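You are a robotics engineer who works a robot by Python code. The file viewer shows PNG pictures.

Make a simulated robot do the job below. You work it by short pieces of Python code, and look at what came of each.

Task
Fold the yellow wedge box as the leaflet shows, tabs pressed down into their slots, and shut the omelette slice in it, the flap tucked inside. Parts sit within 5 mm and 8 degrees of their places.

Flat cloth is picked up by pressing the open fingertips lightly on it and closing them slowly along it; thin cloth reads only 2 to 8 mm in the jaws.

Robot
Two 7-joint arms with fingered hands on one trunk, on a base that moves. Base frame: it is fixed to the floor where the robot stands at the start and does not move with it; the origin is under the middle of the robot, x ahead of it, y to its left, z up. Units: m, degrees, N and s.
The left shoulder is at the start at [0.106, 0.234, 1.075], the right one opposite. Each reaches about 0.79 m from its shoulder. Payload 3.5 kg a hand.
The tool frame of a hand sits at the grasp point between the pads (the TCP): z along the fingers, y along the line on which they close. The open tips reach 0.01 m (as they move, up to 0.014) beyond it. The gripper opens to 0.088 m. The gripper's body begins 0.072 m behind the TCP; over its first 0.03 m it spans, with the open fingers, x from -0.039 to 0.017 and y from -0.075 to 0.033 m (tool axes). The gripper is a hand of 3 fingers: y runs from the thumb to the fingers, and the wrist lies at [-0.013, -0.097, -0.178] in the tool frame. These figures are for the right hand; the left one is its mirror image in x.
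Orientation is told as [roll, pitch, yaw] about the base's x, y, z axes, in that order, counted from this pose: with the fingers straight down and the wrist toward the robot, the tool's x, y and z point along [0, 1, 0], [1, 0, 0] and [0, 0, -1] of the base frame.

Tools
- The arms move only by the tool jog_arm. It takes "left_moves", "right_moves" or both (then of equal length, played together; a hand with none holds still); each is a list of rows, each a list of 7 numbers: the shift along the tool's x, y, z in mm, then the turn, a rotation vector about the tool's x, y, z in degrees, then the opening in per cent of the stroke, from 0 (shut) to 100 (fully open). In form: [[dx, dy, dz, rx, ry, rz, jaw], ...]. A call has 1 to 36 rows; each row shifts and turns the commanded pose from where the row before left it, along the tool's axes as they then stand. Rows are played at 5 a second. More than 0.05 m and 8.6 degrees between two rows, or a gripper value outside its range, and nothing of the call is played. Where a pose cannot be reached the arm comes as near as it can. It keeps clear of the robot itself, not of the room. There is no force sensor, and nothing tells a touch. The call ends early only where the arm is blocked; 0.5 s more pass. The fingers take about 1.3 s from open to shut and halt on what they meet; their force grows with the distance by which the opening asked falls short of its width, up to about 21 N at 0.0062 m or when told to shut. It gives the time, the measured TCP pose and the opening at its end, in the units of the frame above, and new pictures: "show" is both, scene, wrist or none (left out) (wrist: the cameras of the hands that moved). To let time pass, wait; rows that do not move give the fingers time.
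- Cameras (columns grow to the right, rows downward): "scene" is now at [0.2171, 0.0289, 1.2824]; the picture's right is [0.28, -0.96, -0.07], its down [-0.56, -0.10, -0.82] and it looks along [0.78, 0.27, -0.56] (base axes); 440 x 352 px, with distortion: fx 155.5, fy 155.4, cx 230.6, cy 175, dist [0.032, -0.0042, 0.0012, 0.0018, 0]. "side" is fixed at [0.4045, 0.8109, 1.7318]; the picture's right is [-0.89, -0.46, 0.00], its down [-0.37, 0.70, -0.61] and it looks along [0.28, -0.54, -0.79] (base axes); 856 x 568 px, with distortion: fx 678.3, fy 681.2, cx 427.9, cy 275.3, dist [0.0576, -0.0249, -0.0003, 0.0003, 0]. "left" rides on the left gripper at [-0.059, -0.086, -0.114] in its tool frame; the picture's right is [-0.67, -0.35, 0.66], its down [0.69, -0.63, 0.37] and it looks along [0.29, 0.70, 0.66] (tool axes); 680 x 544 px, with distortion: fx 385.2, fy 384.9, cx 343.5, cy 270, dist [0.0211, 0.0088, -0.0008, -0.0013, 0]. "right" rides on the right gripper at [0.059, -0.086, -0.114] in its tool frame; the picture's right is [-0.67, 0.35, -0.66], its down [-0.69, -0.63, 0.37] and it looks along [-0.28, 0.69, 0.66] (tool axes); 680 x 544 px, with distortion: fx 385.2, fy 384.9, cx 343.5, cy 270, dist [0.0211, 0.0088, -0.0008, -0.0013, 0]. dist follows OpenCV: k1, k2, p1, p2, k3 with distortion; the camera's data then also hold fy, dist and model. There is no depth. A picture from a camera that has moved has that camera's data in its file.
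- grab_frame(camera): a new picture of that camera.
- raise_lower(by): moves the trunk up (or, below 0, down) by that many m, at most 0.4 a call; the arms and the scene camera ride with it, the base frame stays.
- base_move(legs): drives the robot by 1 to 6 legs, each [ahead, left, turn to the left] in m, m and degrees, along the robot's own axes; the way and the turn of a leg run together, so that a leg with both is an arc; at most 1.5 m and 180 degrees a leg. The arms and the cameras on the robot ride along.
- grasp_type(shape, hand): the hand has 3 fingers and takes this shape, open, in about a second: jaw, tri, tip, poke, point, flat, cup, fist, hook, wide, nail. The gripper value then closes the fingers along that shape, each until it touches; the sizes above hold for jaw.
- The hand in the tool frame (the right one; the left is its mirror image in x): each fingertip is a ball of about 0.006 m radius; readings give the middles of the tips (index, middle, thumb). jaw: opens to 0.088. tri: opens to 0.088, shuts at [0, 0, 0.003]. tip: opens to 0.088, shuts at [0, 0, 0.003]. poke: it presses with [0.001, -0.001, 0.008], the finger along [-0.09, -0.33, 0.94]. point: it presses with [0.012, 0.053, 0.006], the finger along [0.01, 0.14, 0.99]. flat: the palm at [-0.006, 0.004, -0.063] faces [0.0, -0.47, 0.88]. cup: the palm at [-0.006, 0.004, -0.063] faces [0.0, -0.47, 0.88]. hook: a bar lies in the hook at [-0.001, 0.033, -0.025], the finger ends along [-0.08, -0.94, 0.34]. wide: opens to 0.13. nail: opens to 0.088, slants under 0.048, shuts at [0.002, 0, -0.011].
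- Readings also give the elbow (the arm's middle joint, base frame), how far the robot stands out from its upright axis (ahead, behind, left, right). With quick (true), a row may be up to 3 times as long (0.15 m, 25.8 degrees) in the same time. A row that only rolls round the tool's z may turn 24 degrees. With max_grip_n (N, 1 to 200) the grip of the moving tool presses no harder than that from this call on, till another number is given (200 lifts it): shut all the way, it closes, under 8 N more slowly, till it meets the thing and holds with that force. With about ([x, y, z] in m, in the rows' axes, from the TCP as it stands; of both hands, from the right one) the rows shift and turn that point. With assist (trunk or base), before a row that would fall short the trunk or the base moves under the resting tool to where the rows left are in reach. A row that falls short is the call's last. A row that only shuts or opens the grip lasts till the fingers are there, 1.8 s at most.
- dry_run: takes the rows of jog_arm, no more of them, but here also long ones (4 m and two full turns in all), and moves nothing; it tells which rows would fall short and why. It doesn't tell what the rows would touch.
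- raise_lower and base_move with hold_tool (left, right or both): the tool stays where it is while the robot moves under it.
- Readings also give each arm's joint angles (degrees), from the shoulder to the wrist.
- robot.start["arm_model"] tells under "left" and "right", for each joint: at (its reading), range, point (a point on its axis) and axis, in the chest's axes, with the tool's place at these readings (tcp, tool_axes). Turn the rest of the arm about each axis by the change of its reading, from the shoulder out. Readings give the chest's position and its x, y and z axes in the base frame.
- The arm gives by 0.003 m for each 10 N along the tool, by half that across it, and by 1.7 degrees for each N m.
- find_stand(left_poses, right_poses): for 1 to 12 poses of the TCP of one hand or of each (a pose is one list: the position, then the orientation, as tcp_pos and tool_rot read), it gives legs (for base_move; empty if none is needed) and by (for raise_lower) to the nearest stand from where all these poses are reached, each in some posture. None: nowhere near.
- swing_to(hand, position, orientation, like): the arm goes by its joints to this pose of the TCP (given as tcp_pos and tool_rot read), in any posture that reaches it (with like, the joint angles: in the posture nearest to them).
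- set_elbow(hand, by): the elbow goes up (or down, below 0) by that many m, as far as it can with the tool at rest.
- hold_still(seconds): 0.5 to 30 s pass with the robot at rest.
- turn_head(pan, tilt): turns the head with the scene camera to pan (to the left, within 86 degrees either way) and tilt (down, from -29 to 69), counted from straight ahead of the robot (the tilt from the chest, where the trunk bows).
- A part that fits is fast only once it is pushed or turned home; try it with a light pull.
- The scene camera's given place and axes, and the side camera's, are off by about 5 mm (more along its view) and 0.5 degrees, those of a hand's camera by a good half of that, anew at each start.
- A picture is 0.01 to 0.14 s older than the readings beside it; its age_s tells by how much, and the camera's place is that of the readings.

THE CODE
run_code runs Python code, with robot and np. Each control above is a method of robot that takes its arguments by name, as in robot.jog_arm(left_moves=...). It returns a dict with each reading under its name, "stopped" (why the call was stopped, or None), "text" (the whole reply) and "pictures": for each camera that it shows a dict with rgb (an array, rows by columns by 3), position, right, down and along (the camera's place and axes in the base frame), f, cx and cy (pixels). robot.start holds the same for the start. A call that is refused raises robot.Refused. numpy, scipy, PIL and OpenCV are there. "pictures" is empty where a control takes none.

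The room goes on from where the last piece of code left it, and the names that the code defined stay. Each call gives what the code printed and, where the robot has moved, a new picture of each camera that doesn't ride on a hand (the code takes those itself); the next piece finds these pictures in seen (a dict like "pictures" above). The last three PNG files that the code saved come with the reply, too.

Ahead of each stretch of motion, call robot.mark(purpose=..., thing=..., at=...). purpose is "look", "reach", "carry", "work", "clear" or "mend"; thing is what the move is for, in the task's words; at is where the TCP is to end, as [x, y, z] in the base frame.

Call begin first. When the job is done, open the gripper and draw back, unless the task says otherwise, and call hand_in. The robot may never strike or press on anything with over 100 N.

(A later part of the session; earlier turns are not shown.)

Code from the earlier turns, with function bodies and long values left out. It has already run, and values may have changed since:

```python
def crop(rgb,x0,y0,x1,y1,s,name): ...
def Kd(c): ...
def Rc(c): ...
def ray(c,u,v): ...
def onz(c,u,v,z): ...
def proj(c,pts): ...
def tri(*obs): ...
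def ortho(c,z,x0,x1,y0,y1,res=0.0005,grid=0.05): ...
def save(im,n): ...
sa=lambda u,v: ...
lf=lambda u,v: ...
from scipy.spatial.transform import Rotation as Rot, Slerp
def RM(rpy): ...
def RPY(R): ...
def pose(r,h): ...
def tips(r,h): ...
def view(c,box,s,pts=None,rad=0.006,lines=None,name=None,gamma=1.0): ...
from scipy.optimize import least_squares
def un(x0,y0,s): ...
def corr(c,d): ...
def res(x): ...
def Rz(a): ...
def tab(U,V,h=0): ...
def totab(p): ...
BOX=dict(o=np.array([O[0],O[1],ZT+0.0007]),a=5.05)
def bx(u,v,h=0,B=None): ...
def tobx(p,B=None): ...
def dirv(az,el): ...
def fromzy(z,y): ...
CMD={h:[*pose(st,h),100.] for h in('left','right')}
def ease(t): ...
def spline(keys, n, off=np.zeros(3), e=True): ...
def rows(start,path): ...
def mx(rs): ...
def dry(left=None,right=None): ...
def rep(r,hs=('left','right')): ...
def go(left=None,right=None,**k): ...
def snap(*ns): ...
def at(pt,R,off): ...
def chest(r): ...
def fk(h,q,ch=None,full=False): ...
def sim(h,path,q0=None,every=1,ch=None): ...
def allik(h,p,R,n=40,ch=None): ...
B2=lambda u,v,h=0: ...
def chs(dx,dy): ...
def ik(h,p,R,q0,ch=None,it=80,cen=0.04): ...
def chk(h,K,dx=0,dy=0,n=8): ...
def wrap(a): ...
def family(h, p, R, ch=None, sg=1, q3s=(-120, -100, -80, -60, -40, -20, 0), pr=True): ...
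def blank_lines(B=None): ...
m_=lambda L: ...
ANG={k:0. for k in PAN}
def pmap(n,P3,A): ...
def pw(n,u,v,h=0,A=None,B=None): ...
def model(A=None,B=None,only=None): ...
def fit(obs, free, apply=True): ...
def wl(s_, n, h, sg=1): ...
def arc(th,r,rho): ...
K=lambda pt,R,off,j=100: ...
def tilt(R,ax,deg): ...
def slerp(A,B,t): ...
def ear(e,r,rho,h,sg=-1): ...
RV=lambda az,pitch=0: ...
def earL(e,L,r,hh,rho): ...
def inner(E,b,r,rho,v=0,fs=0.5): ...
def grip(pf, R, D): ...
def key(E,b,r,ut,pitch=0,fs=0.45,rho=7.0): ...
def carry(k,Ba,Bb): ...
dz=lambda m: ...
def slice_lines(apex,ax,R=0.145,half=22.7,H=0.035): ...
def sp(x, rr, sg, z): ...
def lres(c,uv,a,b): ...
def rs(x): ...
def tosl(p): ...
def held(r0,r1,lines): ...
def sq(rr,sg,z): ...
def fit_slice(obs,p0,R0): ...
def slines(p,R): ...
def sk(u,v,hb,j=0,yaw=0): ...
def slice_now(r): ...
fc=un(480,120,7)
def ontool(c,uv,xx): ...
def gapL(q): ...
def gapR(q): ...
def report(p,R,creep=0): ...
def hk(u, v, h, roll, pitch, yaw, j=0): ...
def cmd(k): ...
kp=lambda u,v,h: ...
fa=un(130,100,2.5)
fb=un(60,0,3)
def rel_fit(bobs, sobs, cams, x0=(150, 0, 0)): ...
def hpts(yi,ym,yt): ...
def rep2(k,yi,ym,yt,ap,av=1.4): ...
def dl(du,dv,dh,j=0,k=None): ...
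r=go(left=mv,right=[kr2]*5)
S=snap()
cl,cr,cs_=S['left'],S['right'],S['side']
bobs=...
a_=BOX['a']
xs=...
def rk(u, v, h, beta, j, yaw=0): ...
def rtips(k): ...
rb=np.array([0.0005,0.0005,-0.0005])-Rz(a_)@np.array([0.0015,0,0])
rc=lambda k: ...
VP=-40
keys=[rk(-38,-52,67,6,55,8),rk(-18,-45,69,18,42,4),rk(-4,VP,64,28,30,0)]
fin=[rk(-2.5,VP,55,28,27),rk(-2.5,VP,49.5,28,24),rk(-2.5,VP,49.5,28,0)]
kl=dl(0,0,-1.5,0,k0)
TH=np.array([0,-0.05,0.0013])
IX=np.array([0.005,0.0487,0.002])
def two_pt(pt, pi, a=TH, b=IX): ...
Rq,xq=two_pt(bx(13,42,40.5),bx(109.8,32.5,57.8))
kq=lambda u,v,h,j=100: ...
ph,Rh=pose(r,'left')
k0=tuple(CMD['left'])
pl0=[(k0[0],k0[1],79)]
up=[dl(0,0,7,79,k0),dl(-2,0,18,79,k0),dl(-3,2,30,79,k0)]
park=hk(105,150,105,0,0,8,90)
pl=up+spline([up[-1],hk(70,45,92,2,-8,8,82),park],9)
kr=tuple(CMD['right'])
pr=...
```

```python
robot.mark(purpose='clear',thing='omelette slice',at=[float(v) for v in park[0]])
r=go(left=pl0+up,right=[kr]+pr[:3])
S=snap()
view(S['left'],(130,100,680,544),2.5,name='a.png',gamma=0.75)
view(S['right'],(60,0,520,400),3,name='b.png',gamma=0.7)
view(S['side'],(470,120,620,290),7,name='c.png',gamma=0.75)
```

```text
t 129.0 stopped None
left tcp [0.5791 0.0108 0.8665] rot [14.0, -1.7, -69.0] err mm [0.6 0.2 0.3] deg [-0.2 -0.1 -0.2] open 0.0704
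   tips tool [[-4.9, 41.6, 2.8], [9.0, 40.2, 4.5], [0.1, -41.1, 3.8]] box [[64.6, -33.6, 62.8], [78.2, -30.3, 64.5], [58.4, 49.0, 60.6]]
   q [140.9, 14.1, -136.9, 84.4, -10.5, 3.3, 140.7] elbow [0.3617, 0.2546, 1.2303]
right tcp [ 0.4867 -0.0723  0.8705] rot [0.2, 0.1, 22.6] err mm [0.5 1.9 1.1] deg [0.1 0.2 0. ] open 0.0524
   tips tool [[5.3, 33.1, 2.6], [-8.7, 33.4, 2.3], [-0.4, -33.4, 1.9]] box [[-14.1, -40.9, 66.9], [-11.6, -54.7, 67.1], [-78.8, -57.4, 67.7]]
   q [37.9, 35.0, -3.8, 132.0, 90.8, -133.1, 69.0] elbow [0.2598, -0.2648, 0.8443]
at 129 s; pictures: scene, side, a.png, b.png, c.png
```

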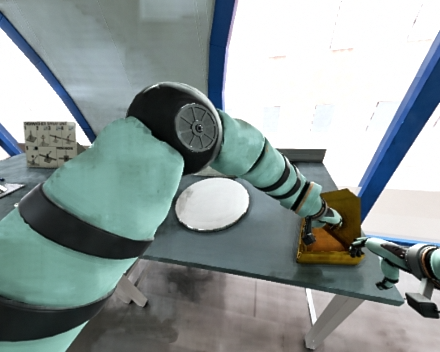

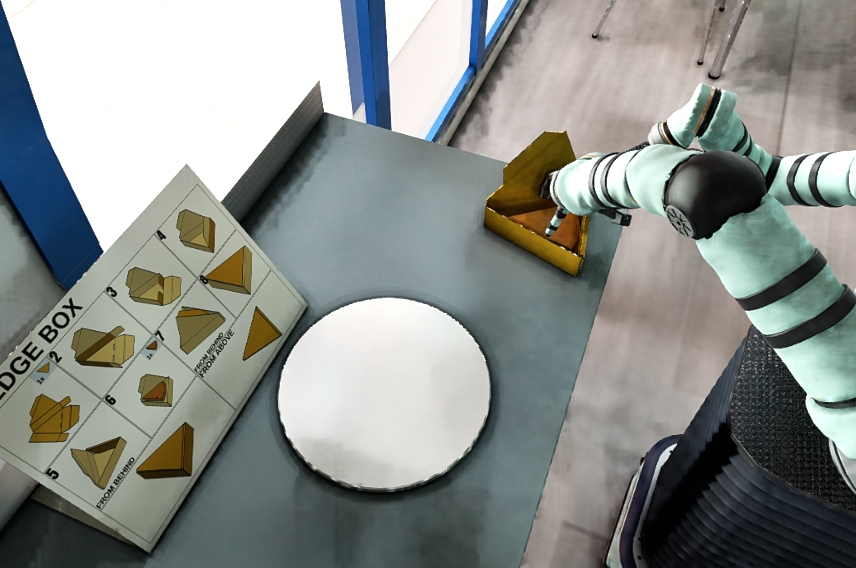

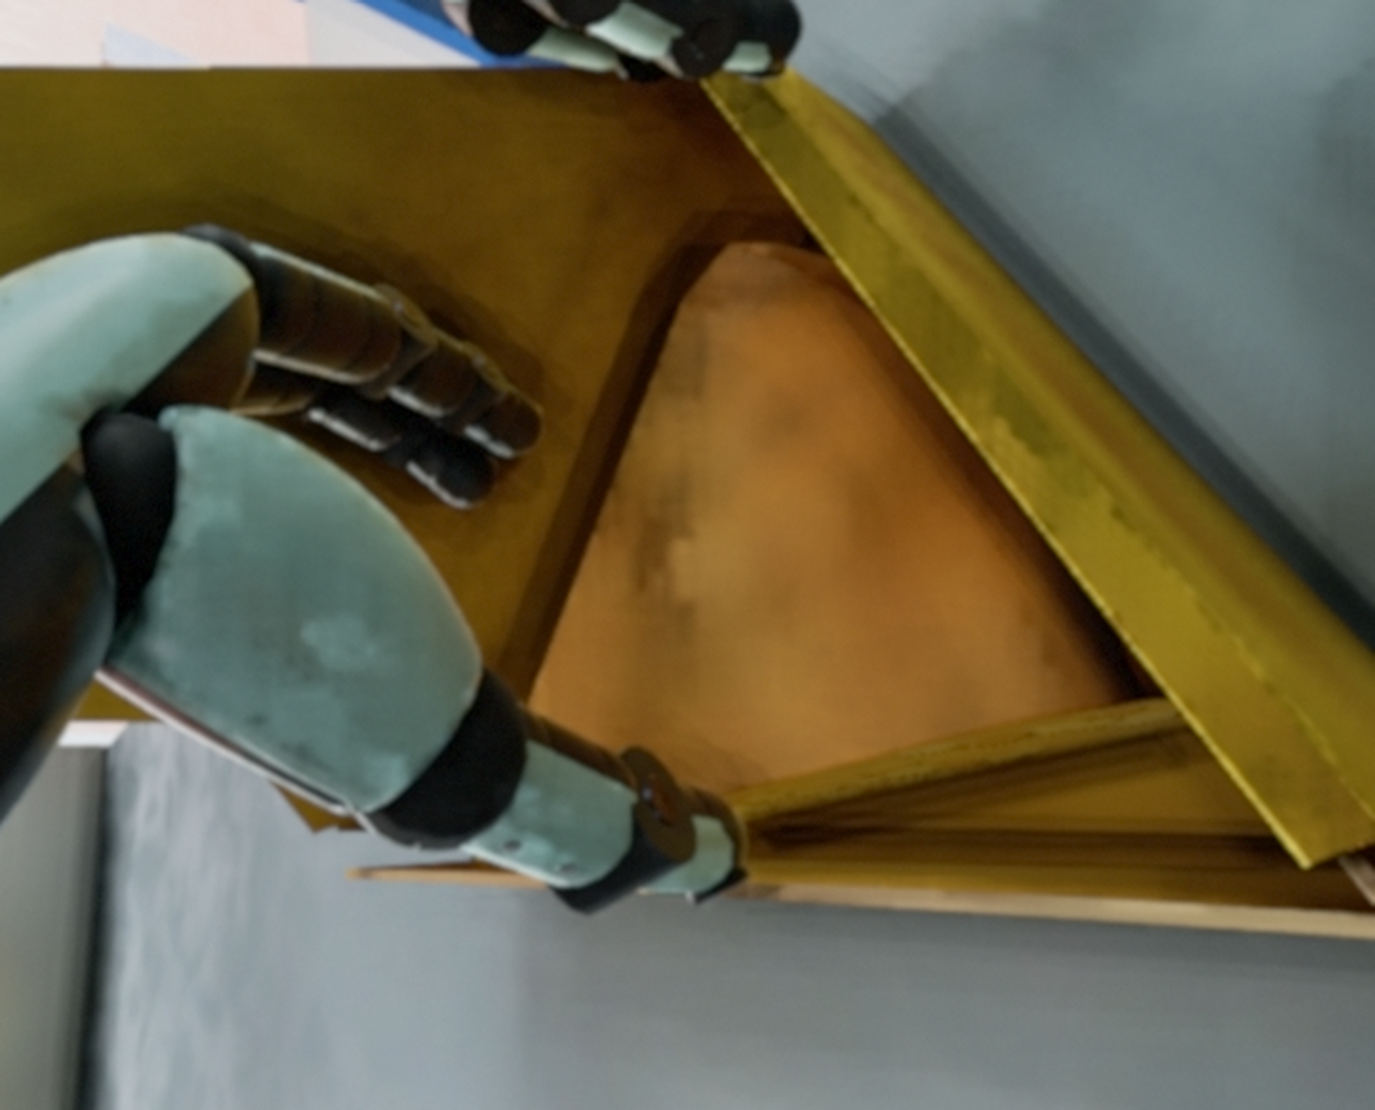

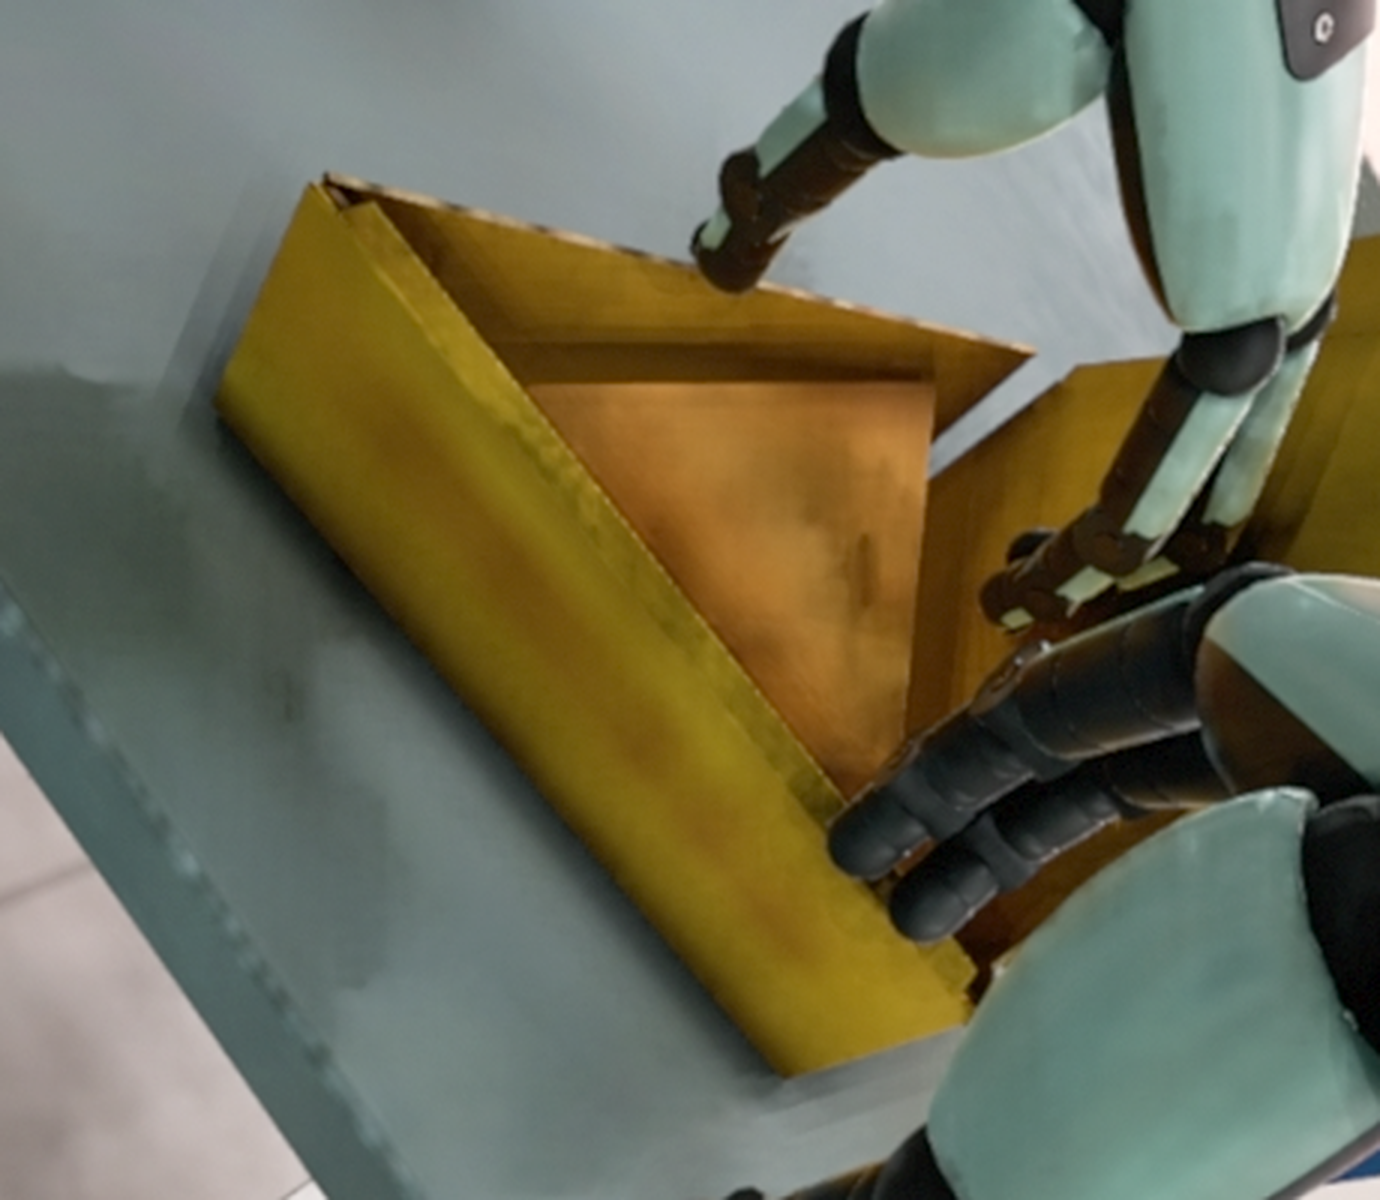

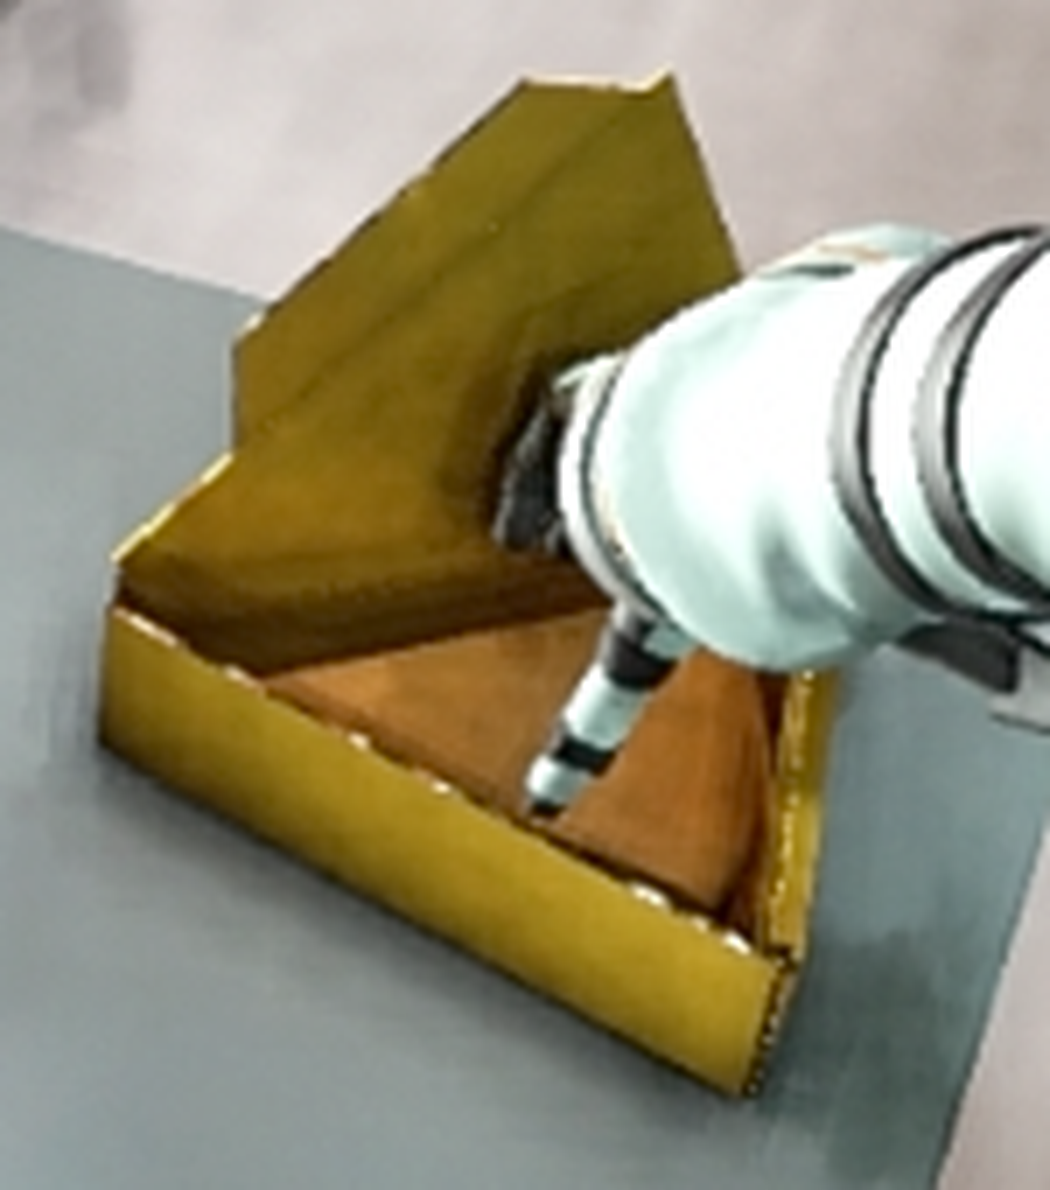

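```python
cl,cr,cs_=S['left'],S['right'],S['side']; fc=un(470,120,7)
bobs=[(cl,fa(348,874),'L',(196.2,51.8)),(cl,fa(1360,922),'L',((196.2,51.8),(21.2,129.7))),(cl,fa(1307,868),'S',(-60.9,75.5)),
 (cr,fb(216,403),'E',(-2,80.3)),(cr,fb(786,1076),'E',(-2,-80.3)),(cr,fb(312,184),'E',(-55.2,80.3)),(cr,fb(328,177),'L',(21.2,129.7)),(cr,fb(1035,353),'L',(196.2,51.8)),
 (cs_,fc(102,736),'floor',(175,3.8)),(cs_,fc(745,1097),'floor',(0,81.8)),(cs_,fc(113,606),'L',(196.2,51.8)),(cs_,fc(669,70),'lid',(138.1,-226.9))]
A_,B_=fit(bobs,['x','y','a','L','lid','E'],apply=True); a_=BOX['a']
xs=rel_fit(bobs[:-1],[(cl,fa(727,243),'rc'),(cl,fa(1000,722),('at','ls')),(cl,fa(780,780),('at','ls')),(cl,fa(540,672),('at','rs')),(cr,fb(935,381),'at'),(cr,fb(560,383),('at','ls')),(cr,fb(906,725),('at','rs')),(cs_,fc(256,679),'at')],[cl,cr,cs_])
Rq,xq=two_pt(bx(13,42,40.5),bx(109.8,32.5,57.8))
park=hk(105,150,105,0,0,8,90)
pl=spline([tuple(CMD['left']),hk(70,45,92,2,-8,8,82),park],9)
k1=dl(-2,0,13,66,kr)
pr=[k1]+spline([k1,rk(0,-20,84,6,85,0),kq(11,38,68),kq(13,42,63.5)],10)
assert abs(A_['L']-90)<3 and abs(a_-14)<2.5
d=dry(left=pl,right=pr); assert 'every row' in d['text']
robot.mark(purpose='mend',thing='omelette slice (push it to its place)',at=[float(v) for v in kq(13,42,39)[0]])
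r=go(left=pl,right=pr)
S=snap(); ML=model(only=['floor','L','R','E','S'])[:-2]
view(S['left'],(200,0,680,380),2.9,lines=ML,pts=list(tips(r,'right')),name='a.png',gamma=0.75)
view(S['right'],(0,100,560,544),2.5,lines=ML,pts=list(tips(r,'right')),name='b.png',gamma=0.7)
```

```text
res [-1.  -0.2 -0.9  1.   0.7  0.2  1.2  1.1  0.2  3.   0.8 -1.   1.3  0.3  0.7 -0.4  1.2  0.1  0.3  0.2 -0.2 -0.2  0.1]
box [ 0.5182 -0.0109  0.801 ] table [[ 47.6 150.6   0.5]
 [ 47.4 150.6   0.5]
 [ 47.6 150.6   0.5]] a 14.0 {'L': 90.4, 'R': 90.7, 'eL': 114.0, 'eR': 114.0, 'lid': -5.6, 'flap': 0.0, 'E': 89.5, 'S': 85.0, 'I': 95.0}
res [-0.  -0.4 -0.5  0.   0.2 -0.4  0.5  0.8 -0.1  2.3 -0.2 -1.8  0.3  0.1  0.2  0.1  0.6  0.6 -0.3  0.8 -0.7  0.2  0.   0.2  0.8  0.   0.4 -0.4 -0.3 -1.  -5.1
  0.8  0.2 -0.1 -0.4 -0.1  0.2  0.1 -0.3 -0.5  0.3  0.8]
apex u,v,yaw,top [145.9  13.5   6.2  39.2] cam shifts [ 0.4 -0.1 -0.8 -0.2  0.3  0.2 -0.5 -1.1  0.6]
{'left_moves': (11, (np.float64(22.4), np.float64(2.5))), 'right_moves': (11, (np.float64(20.6), np.float64(3.1)))}
every row is in reach
left fingertips at the last pose, as now bent (base frame): [[0.595, 0.12, 0.904], [0.608, 0.126, 0.903], [0.569, 0.198, 0.904]]
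right fingertips at the last pose, as now bent (base frame): [[0.602, 0.047, 0.878], [0.604, 0.033, 0.878], [0.538, 0.035, 0.867]]
t 132.7 stopped None
left tcp [0.5853 0.1596 0.9065] rot [-0.4, -0.1, -68.1] err mm [ 1.4 -0.4  0.5] deg [-0.2  0.3 -0.1] open 0.0793
   tips tool [[-5.8, 45.4, 3.3], [10.5, 45.2, 4.2], [-0.6, -45.8, 2.3]] box [[106.8, 103.5, 102.3], [122.9, 105.9, 101.3], [99.3, 194.5, 103.1]]
   q [134.9, 44.4, -131.4, 91.5, -17.9, 27.0, 120.7] elbow [0.3726, 0.4122, 1.2388]
right tcp [0.5692 0.0395 0.8745] rot [0.0, -10.4, 5.3] err mm [-0.2  1.9 -0.4] deg [-0.   0.1 -0.1] open 0.0849
   tips tool [[5.5, 46.3, 2.8], [-10.0, 49.8, 2.0], [0.1, -49.8, 0.9]] box [[108.0, 35.1, 79.1], [109.0, 19.3, 80.5], [13.4, 44.0, 63.6]]
   q [51.4, 19.5, -23.1, 117.8, 52.7, -125.8, 81.0] elbow [0.3208, -0.1658, 0.8459]
at 133 s; pictures: scene, side, a.png, b.png
```

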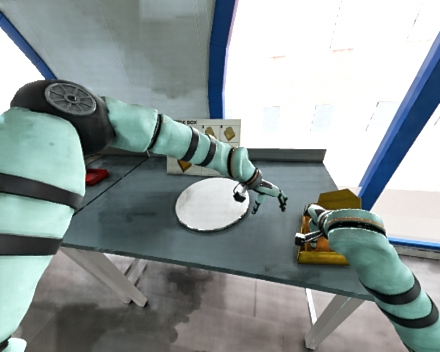

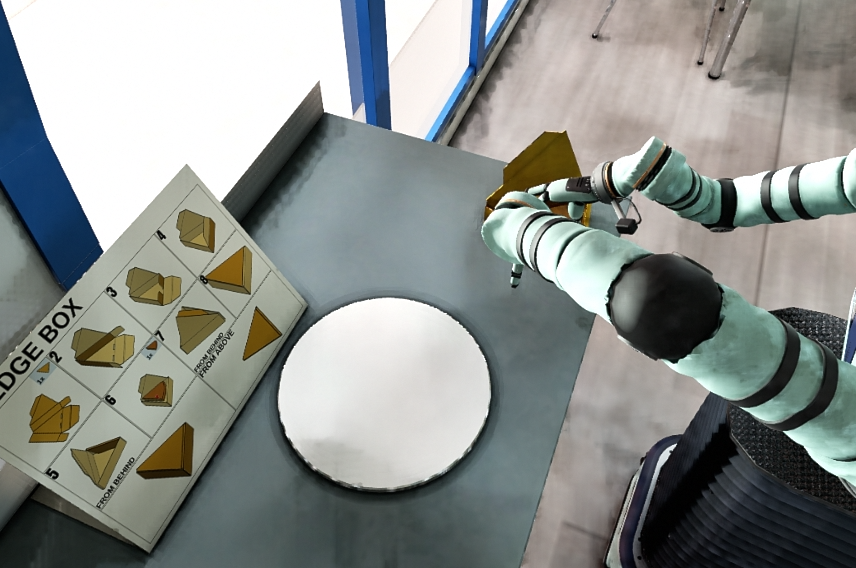

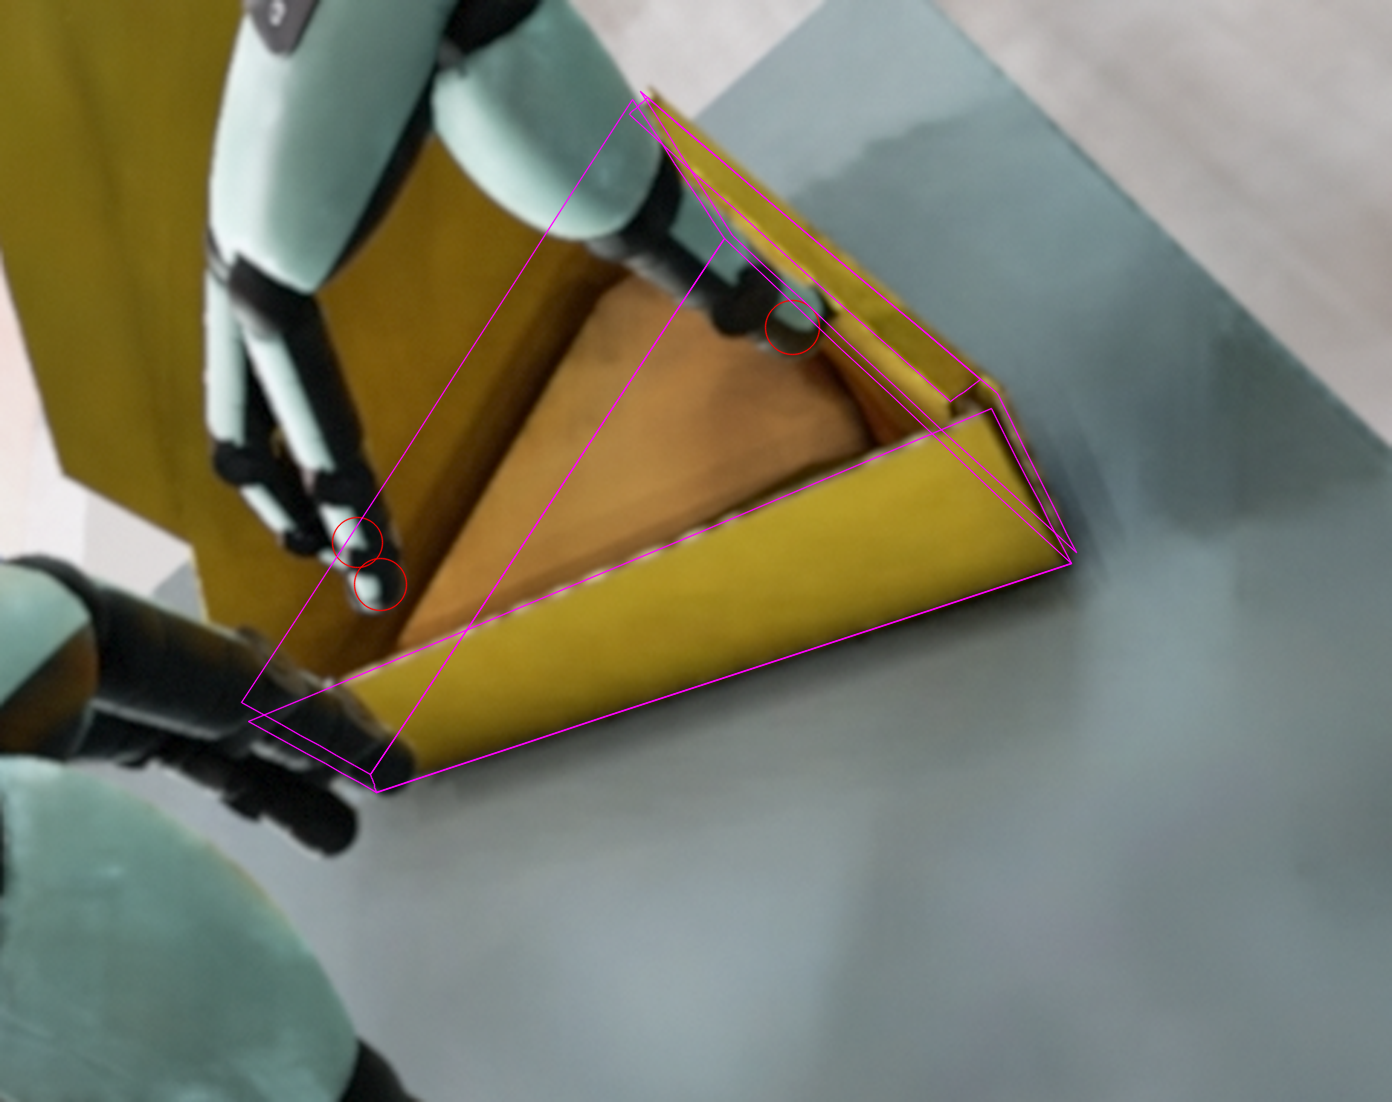

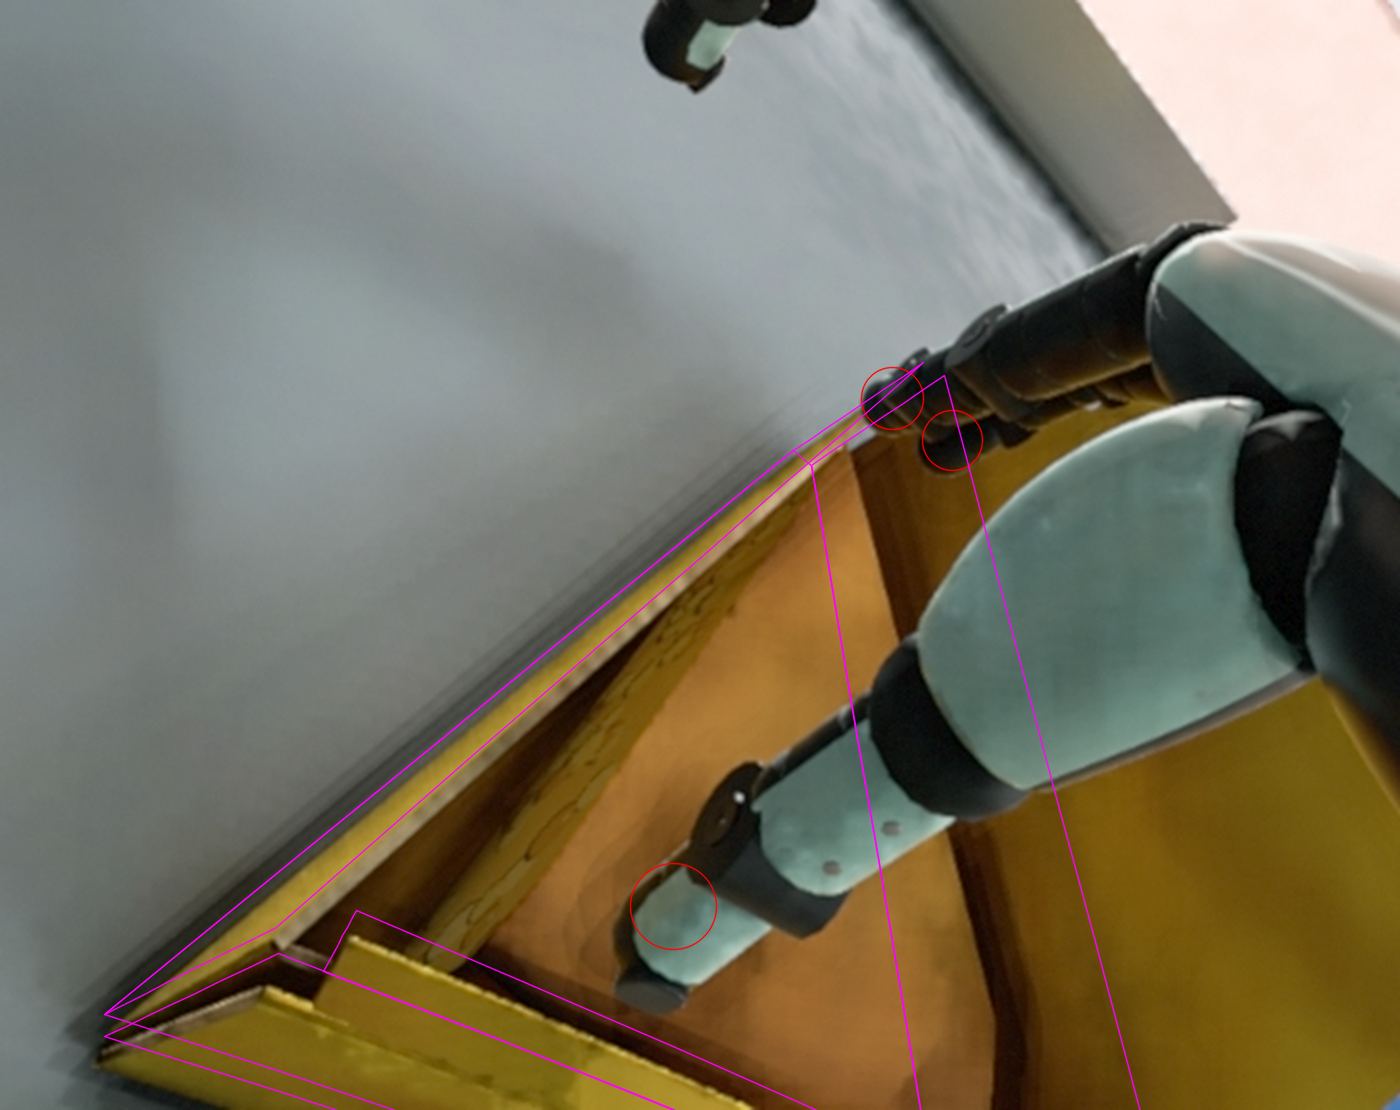

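```python
cl,cr=S['left'],S['right']; fa=un(200,0,2.9); fb=un(0,100,2.5)
bobs=[(cr,fb(349,937),'S',(-60.9,75.5)),(cr,fb(262,990),'E',(-55.2,80.3)),(cr,fb(98,1060),'E',(-2,80.3)),(cr,fb(280,943),'L',(21.2,129.7)),(cr,fb(760,510),'L',((196.2,51.8),(21.2,129.7))),(cr,fb(750,1104),'S',((-60.9,75.5),(-60.9,-75.5))),
 (cl,fa(1073,565),'floor',(0,81.8)),(cl,fa(992,409),'L',(21.2,129.7)),(cl,fa(948,404),'S',(-60.9,75.5)),(cl,fa(652,88),'E',(-55.2,-80.3)),(cl,fa(340,680),'L',((196.2,51.8),(21.2,129.7))),(cl,fa(440,768),'L',((0,81.8),(175,3.8)))]
xs=rel_fit(bobs,[(cr,fb(845,447),'at'),(cr,fb(738,600),('at','ls')),(cr,fb(487,945),'lc'),(cr,fb(898,640),('at','rs')),(cl,fa(398,642),'at'),(cl,fa(872,445),'lc'),(cl,fa(600,295),('at','rs'))],[cl,cr])
Dl,Dr=xs[4:7]/1000,xs[7:10]/1000
def shifted(c,D): c=dict(c); c['position']=np.array(c['position'])-D; return c
cl2,cr2=shifted(cl,Dl),shifted(cr,Dr)
print('right hand offset in box axes',(-Dr@Rz(a_)*1000).round(1))
print('tips corrected',tobx(tips(r,'right')-Dr).round(1))
for nm,a,b in[('thumb nail end',(833,314),(648,1000)),('index tip',(372,587),(892,402))]:
    p,e=tri((cl2,*fa(*a)),(cr2,*fb(*b))); print(nm,tobx(p).round(1),e)
view(cl,(400,40,580,180),7,name='a.png',gamma=0.7)
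```

```text
res [ -0.5  -0.5   2.8  -3.9  -0.1  -1.1  -5.1   4.1   1.4  -0.   -0.6  -1.9   0.3  -0.7   1.6  -1.4  -2.    2.2  -0.7   0.1   1.4  -0.3   1.4  -0.6   0.6  -0.2
 -10.7  19.6   0.1   0.1  -1.7  -0.2  -1.6  -1.8  -0.6  -0.8  -1.2  -0.1]
apex u,v,yaw,top [148.5  11.1   5.8  37.6] cam shifts [-0.4 -3.2 -3.6 -1.3 -1.5 -2.4]
right hand offset in box axes [1.6 1.2 2.4]
tips corrected [[109.7  36.2  81.5]
 [110.6  20.4  82.9]
 [ 15.1  45.2  66. ]]
thumb nail end [ 7.  41.1 58.3] [0.0006, 0.0006]
index tip [112.3  33.8  79.7] [0.0006, 0.0006]
at 133 s; pictures: a.png
```

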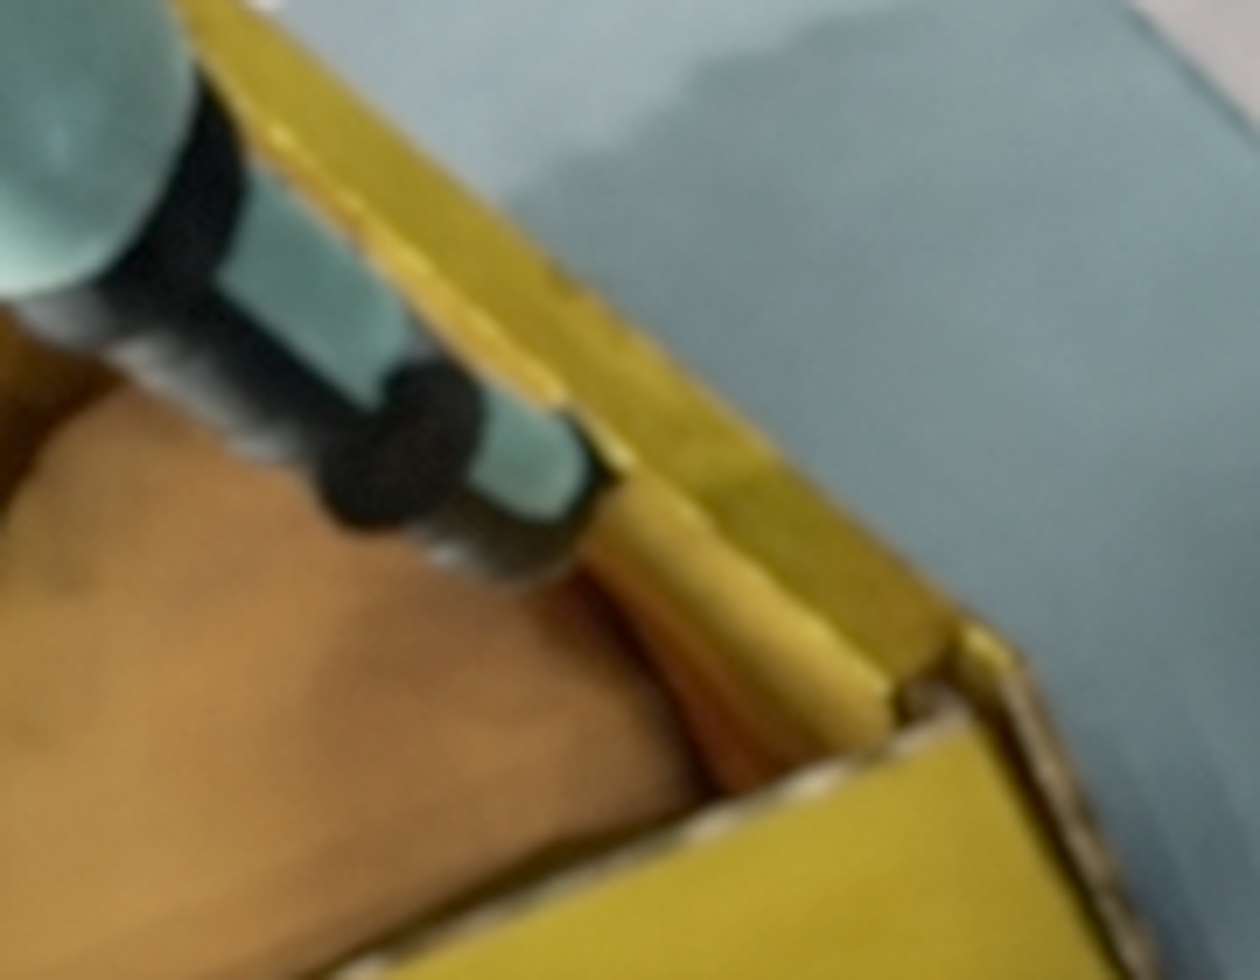

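```python
for E in(88,89.5):
    ANG['E']=E
    xs=rel_fit(bobs,[(cr,fb(845,447),'at'),(cr,fb(738,600),('at','ls')),(cr,fb(600,775),('at','ls')),(cr,fb(898,640),('at','rs')),(cl,fa(398,642),'at'),(cl,fa(872,445),'lc'),(cl,fa(600,295),('at','rs'))],[cl,cr])
    Dl,Dr=xs[4:7]/1000,xs[7:10]/1000; cl2,cr2=shifted(cl,Dl),shifted(cr,Dr)
    print('right hand offset in box axes',(-Dr@Rz(a_)*1000).round(1),'tips',tobx(tips(r,'right')-Dr).round(1).tolist())
    for nm,a,b in[('thumb nail end',(833,314),(648,1000)),('index tip',(372,587),(892,402))]:
        p,e=tri((cl2,*fa(*a)),(cr2,*fb(*b))); print(nm,tobx(p).round(1),e)
    p,e=tri((cl2,*fa(948,404)),(cr2,*fb(349,937))); print('spine inner corner',tobx(p).round(1),e)
    p,e=tri((cl2,*fa(992,409)),(cr2,*fb(280,943))); print('left wall corner',tobx(p).round(1),e)
ANG['E']=88.3
```

```text
res [-1.3  1.5  1.1 -1.3  0.9 -3.8 -3.3  0.2  0.6 -1.2 -1.7 -1.4 -1.2 -0.3  2.5 -3.2 -1.8  0.7 -0.6  0.1  2.7 -0.1 -0.2  1.9 -0.2 -9.9 17.6  4.4  0.4 -3.5  0.1
 -1.3 -1.3 -0.5 -0.4 -0.3  0.3]
apex u,v,yaw,top [145.4  11.4   4.4  38.3] cam shifts [ 0.3 -2.6 -2.5 -1.1 -0.9 -0.5]
right hand offset in box axes [1.3 0.6 0.5] tips [[109.3, 35.7, 79.6], [110.2, 19.9, 81.0], [14.7, 44.7, 64.2]]
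thumb nail end [ 6.3 41.2 57.8] [0.0005, 0.0005]
index tip [111.5  33.4  78.5] [0.0009, 0.0009]
spine inner corner [ 3.1 74.5 51.8] [0.0003, 0.0003]
left wall corner [-0.3 81.1 51.7] [0.0006, 0.0006]
res [ -0.9  -0.4   2.5  -3.9  -0.3  -1.   -5.4   4.1   1.4  -0.1  -0.9  -1.8  -0.3  -0.8   1.   -1.6  -2.7   1.8  -0.5   0.1   2.6   0.2  -0.3   1.7  -0.5 -11.6
  17.6   2.8   0.4  -2.3  -0.1  -1.3  -1.3  -0.6  -0.8  -1.3   0.9]
apex u,v,yaw,top [146.5  11.4   4.3  39.5] cam shifts [-0.2 -2.6 -2.6 -1.3 -1.5 -2.6]
right hand offset in box axes [1.6 1.2 2.6] tips [[109.6, 36.2, 81.7], [110.6, 20.4, 83.1], [15.0, 45.2, 66.2]]
thumb nail end [ 6.9 41.  58.1] [0.0009, 0.0009]
index tip [111.6  34.3  80. ] [0.0002, 0.0002]
spine inner corner [ 3.7 74.7 52.3] [0.0001, 0.0001]
left wall corner [ 0.4 81.3 52.3] [0.0007, 0.0007]
at 133 s; pictures: none, as the robot has not moved
```

```python
Rq2=Rz(a_+xq[0]-0.3)@Rot.from_euler('y',-(xq[1]+1.7),degrees=True).as_matrix()@RM([0,0,0])
kq2=lambda u,v,h,j=100:K(bx(u,v,h),Rq2,TH,j)
r=go(right=[kq2(13.3,40.8,57),kq2(13.3,40.3,47),kq2(13,40.2,40),kq2(13,40.2,36.5),kq2(13,40.2,34.5)])
S=snap(); cl,cr=S['left'],S['right']
view(cl,(280,20,600,280),4.2,name='a.png',gamma=0.75)
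view(cr,(0,100,560,544),2.5,name='b.png',gamma=0.7)
```

```text
t 134.2 stopped None
left tcp [0.5835 0.1602 0.9072] rot [-0.4, -0.2, -68.1] err mm [-0.4  0.2  1.2] deg [-0.3  0.3 -0.1] open 0.0793
   tips tool [[-5.8, 45.4, 3.3], [10.5, 45.2, 4.2], [-0.6, -45.8, 2.3]] box [[105.2, 104.5, 103.1], [121.3, 106.9, 102.1], [97.7, 195.5, 103.7]]
   q [134.8, 44.3, -131.3, 91.4, -17.9, 27.0, 120.7] elbow [0.3699, 0.4152, 1.2382]
right tcp [0.5694 0.0378 0.8494] rot [0.0, -12.1, 5.3] err mm [-0.1  2.2  2.1] deg [-0.   0.1  0.2] open 0.0856
   tips tool [[4.6, 49.0, 1.6], [-10.0, 49.8, 2.0], [0.8, -50.9, 0.9]] box [[109.9, 32.2, 57.1], [108.5, 17.6, 56.9], [12.6, 43.2, 36.9]]
   q [48.1, 22.2, -26.4, 117.6, 46.0, -116.4, 78.5] elbow [0.2994, -0.1823, 0.8408]
at 134 s; pictures: scene, side, a.png, b.png
```

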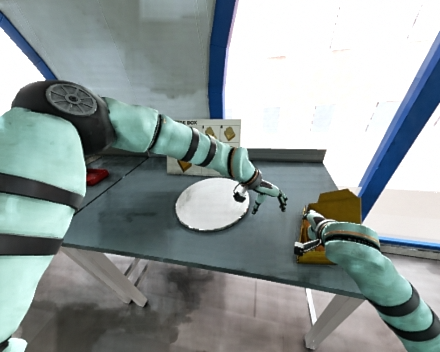

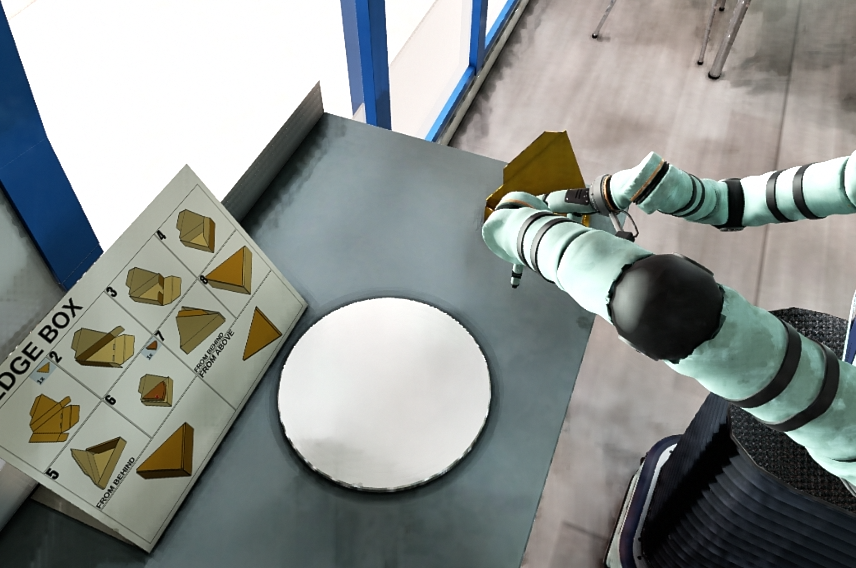

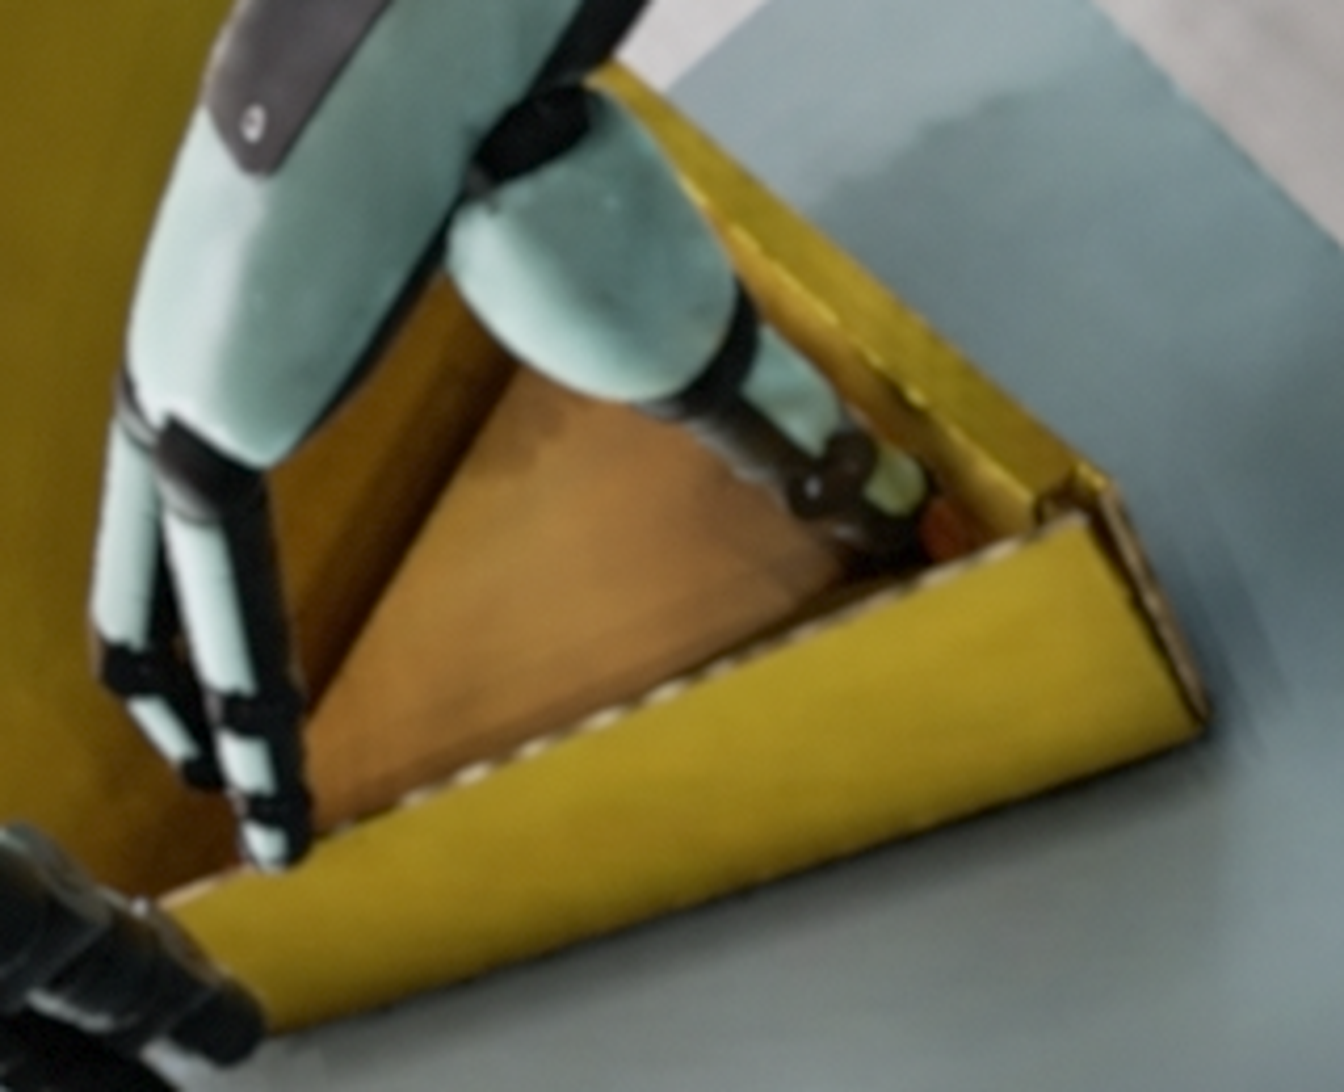

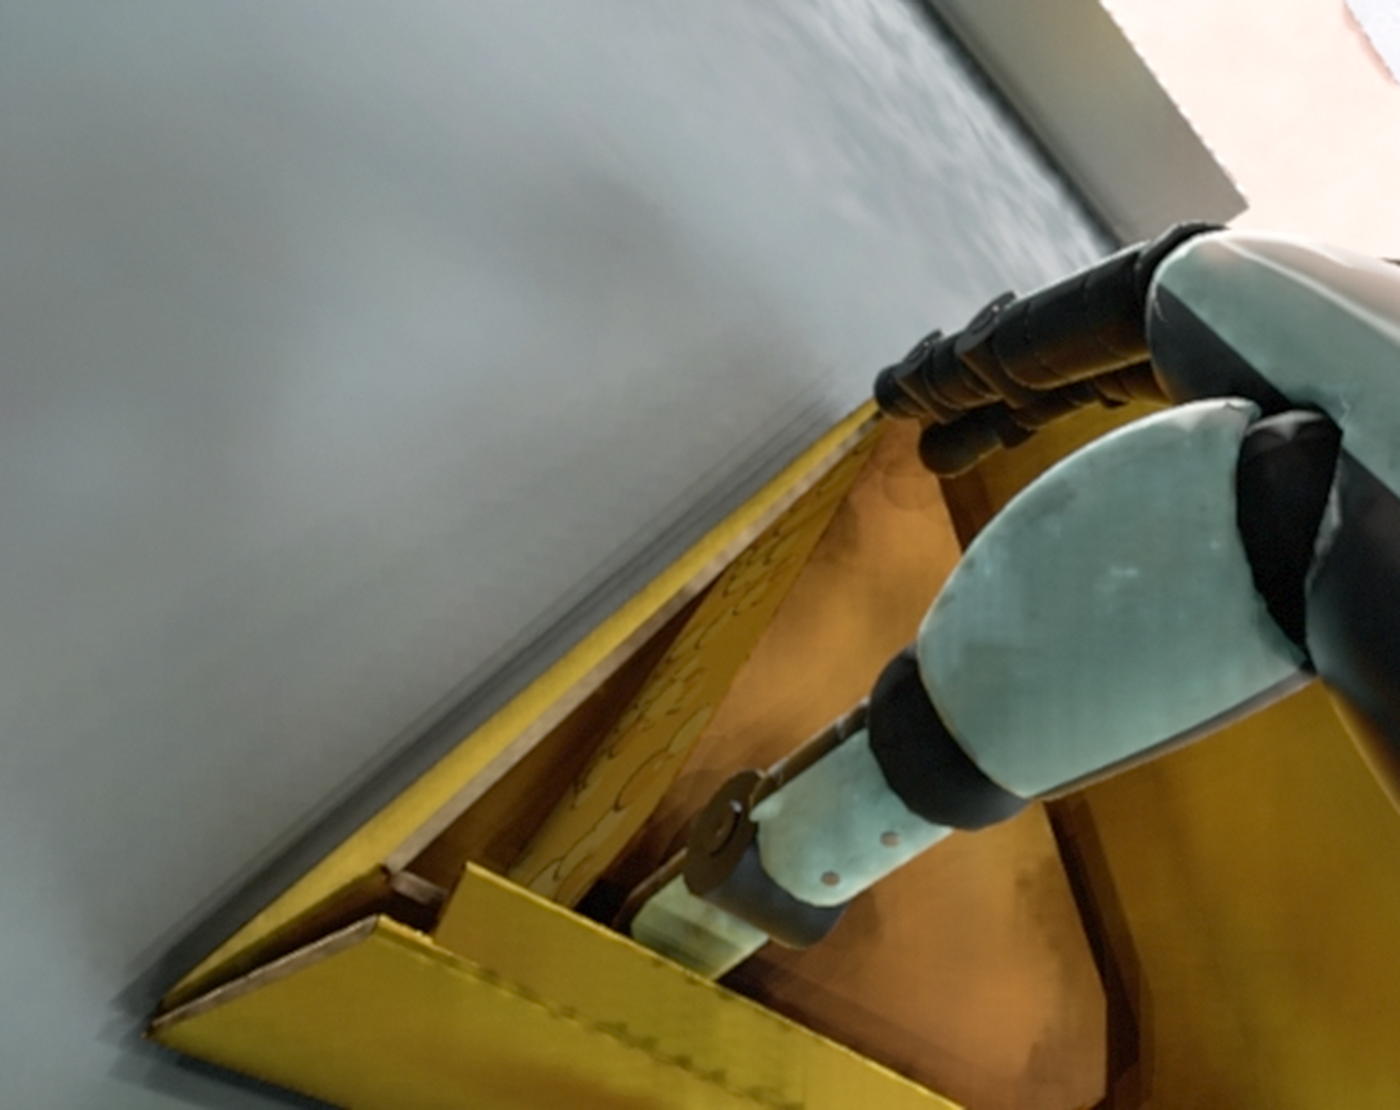

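```python
k0=tuple(CMD['right'])
r=go(right=[dl(2,-0.5,0,95,k0),dl(4.5,-1.1,0,89.5,k0),dl(7,-1.7,0,84,k0)])
S=snap(); cl,cr=S['left'],S['right']
view(cl,(280,20,600,280),4.2,name='a.png',gamma=0.75)
view(cr,(0,100,560,544),2.5,name='b.png',gamma=0.7)
```

```text
t 135.2 stopped None
left tcp [0.5826 0.1596 0.907 ] rot [-0.4, -0.2, -68.0] err mm [-1.3 -0.4  1. ] deg [-0.3  0.3  0. ] open 0.0793
   tips tool [[-5.8, 45.4, 3.3], [10.5, 45.2, 4.2], [-0.6, -45.8, 2.3]] box [[104.2, 104.1, 102.9], [120.4, 106.6, 101.9], [96.7, 195.2, 103.5]]
   q [134.7, 44.3, -131.3, 91.2, -17.9, 27.0, 120.6] elbow [0.3699, 0.4152, 1.2382]
right tcp [0.5764 0.0381 0.8536] rot [0.1, -13.0, 5.3] err mm [-0.3  2.5  6.3] deg [ 0.2 -0.8  0.2] open 0.0438
   tips tool [[5.6, 36.1, 5.6], [-8.8, 36.2, 4.2], [1.3, -19.5, 3.6]] box [[105.2, 33.6, 55.3], [102.8, 19.4, 56.6], [50.5, 37.5, 44.7]]
   q [49.0, 22.4, -26.3, 116.4, 45.4, -114.9, 77.8] elbow [0.3089, -0.1798, 0.8415]
at 135 s; pictures: scene, side, a.png, b.png
```

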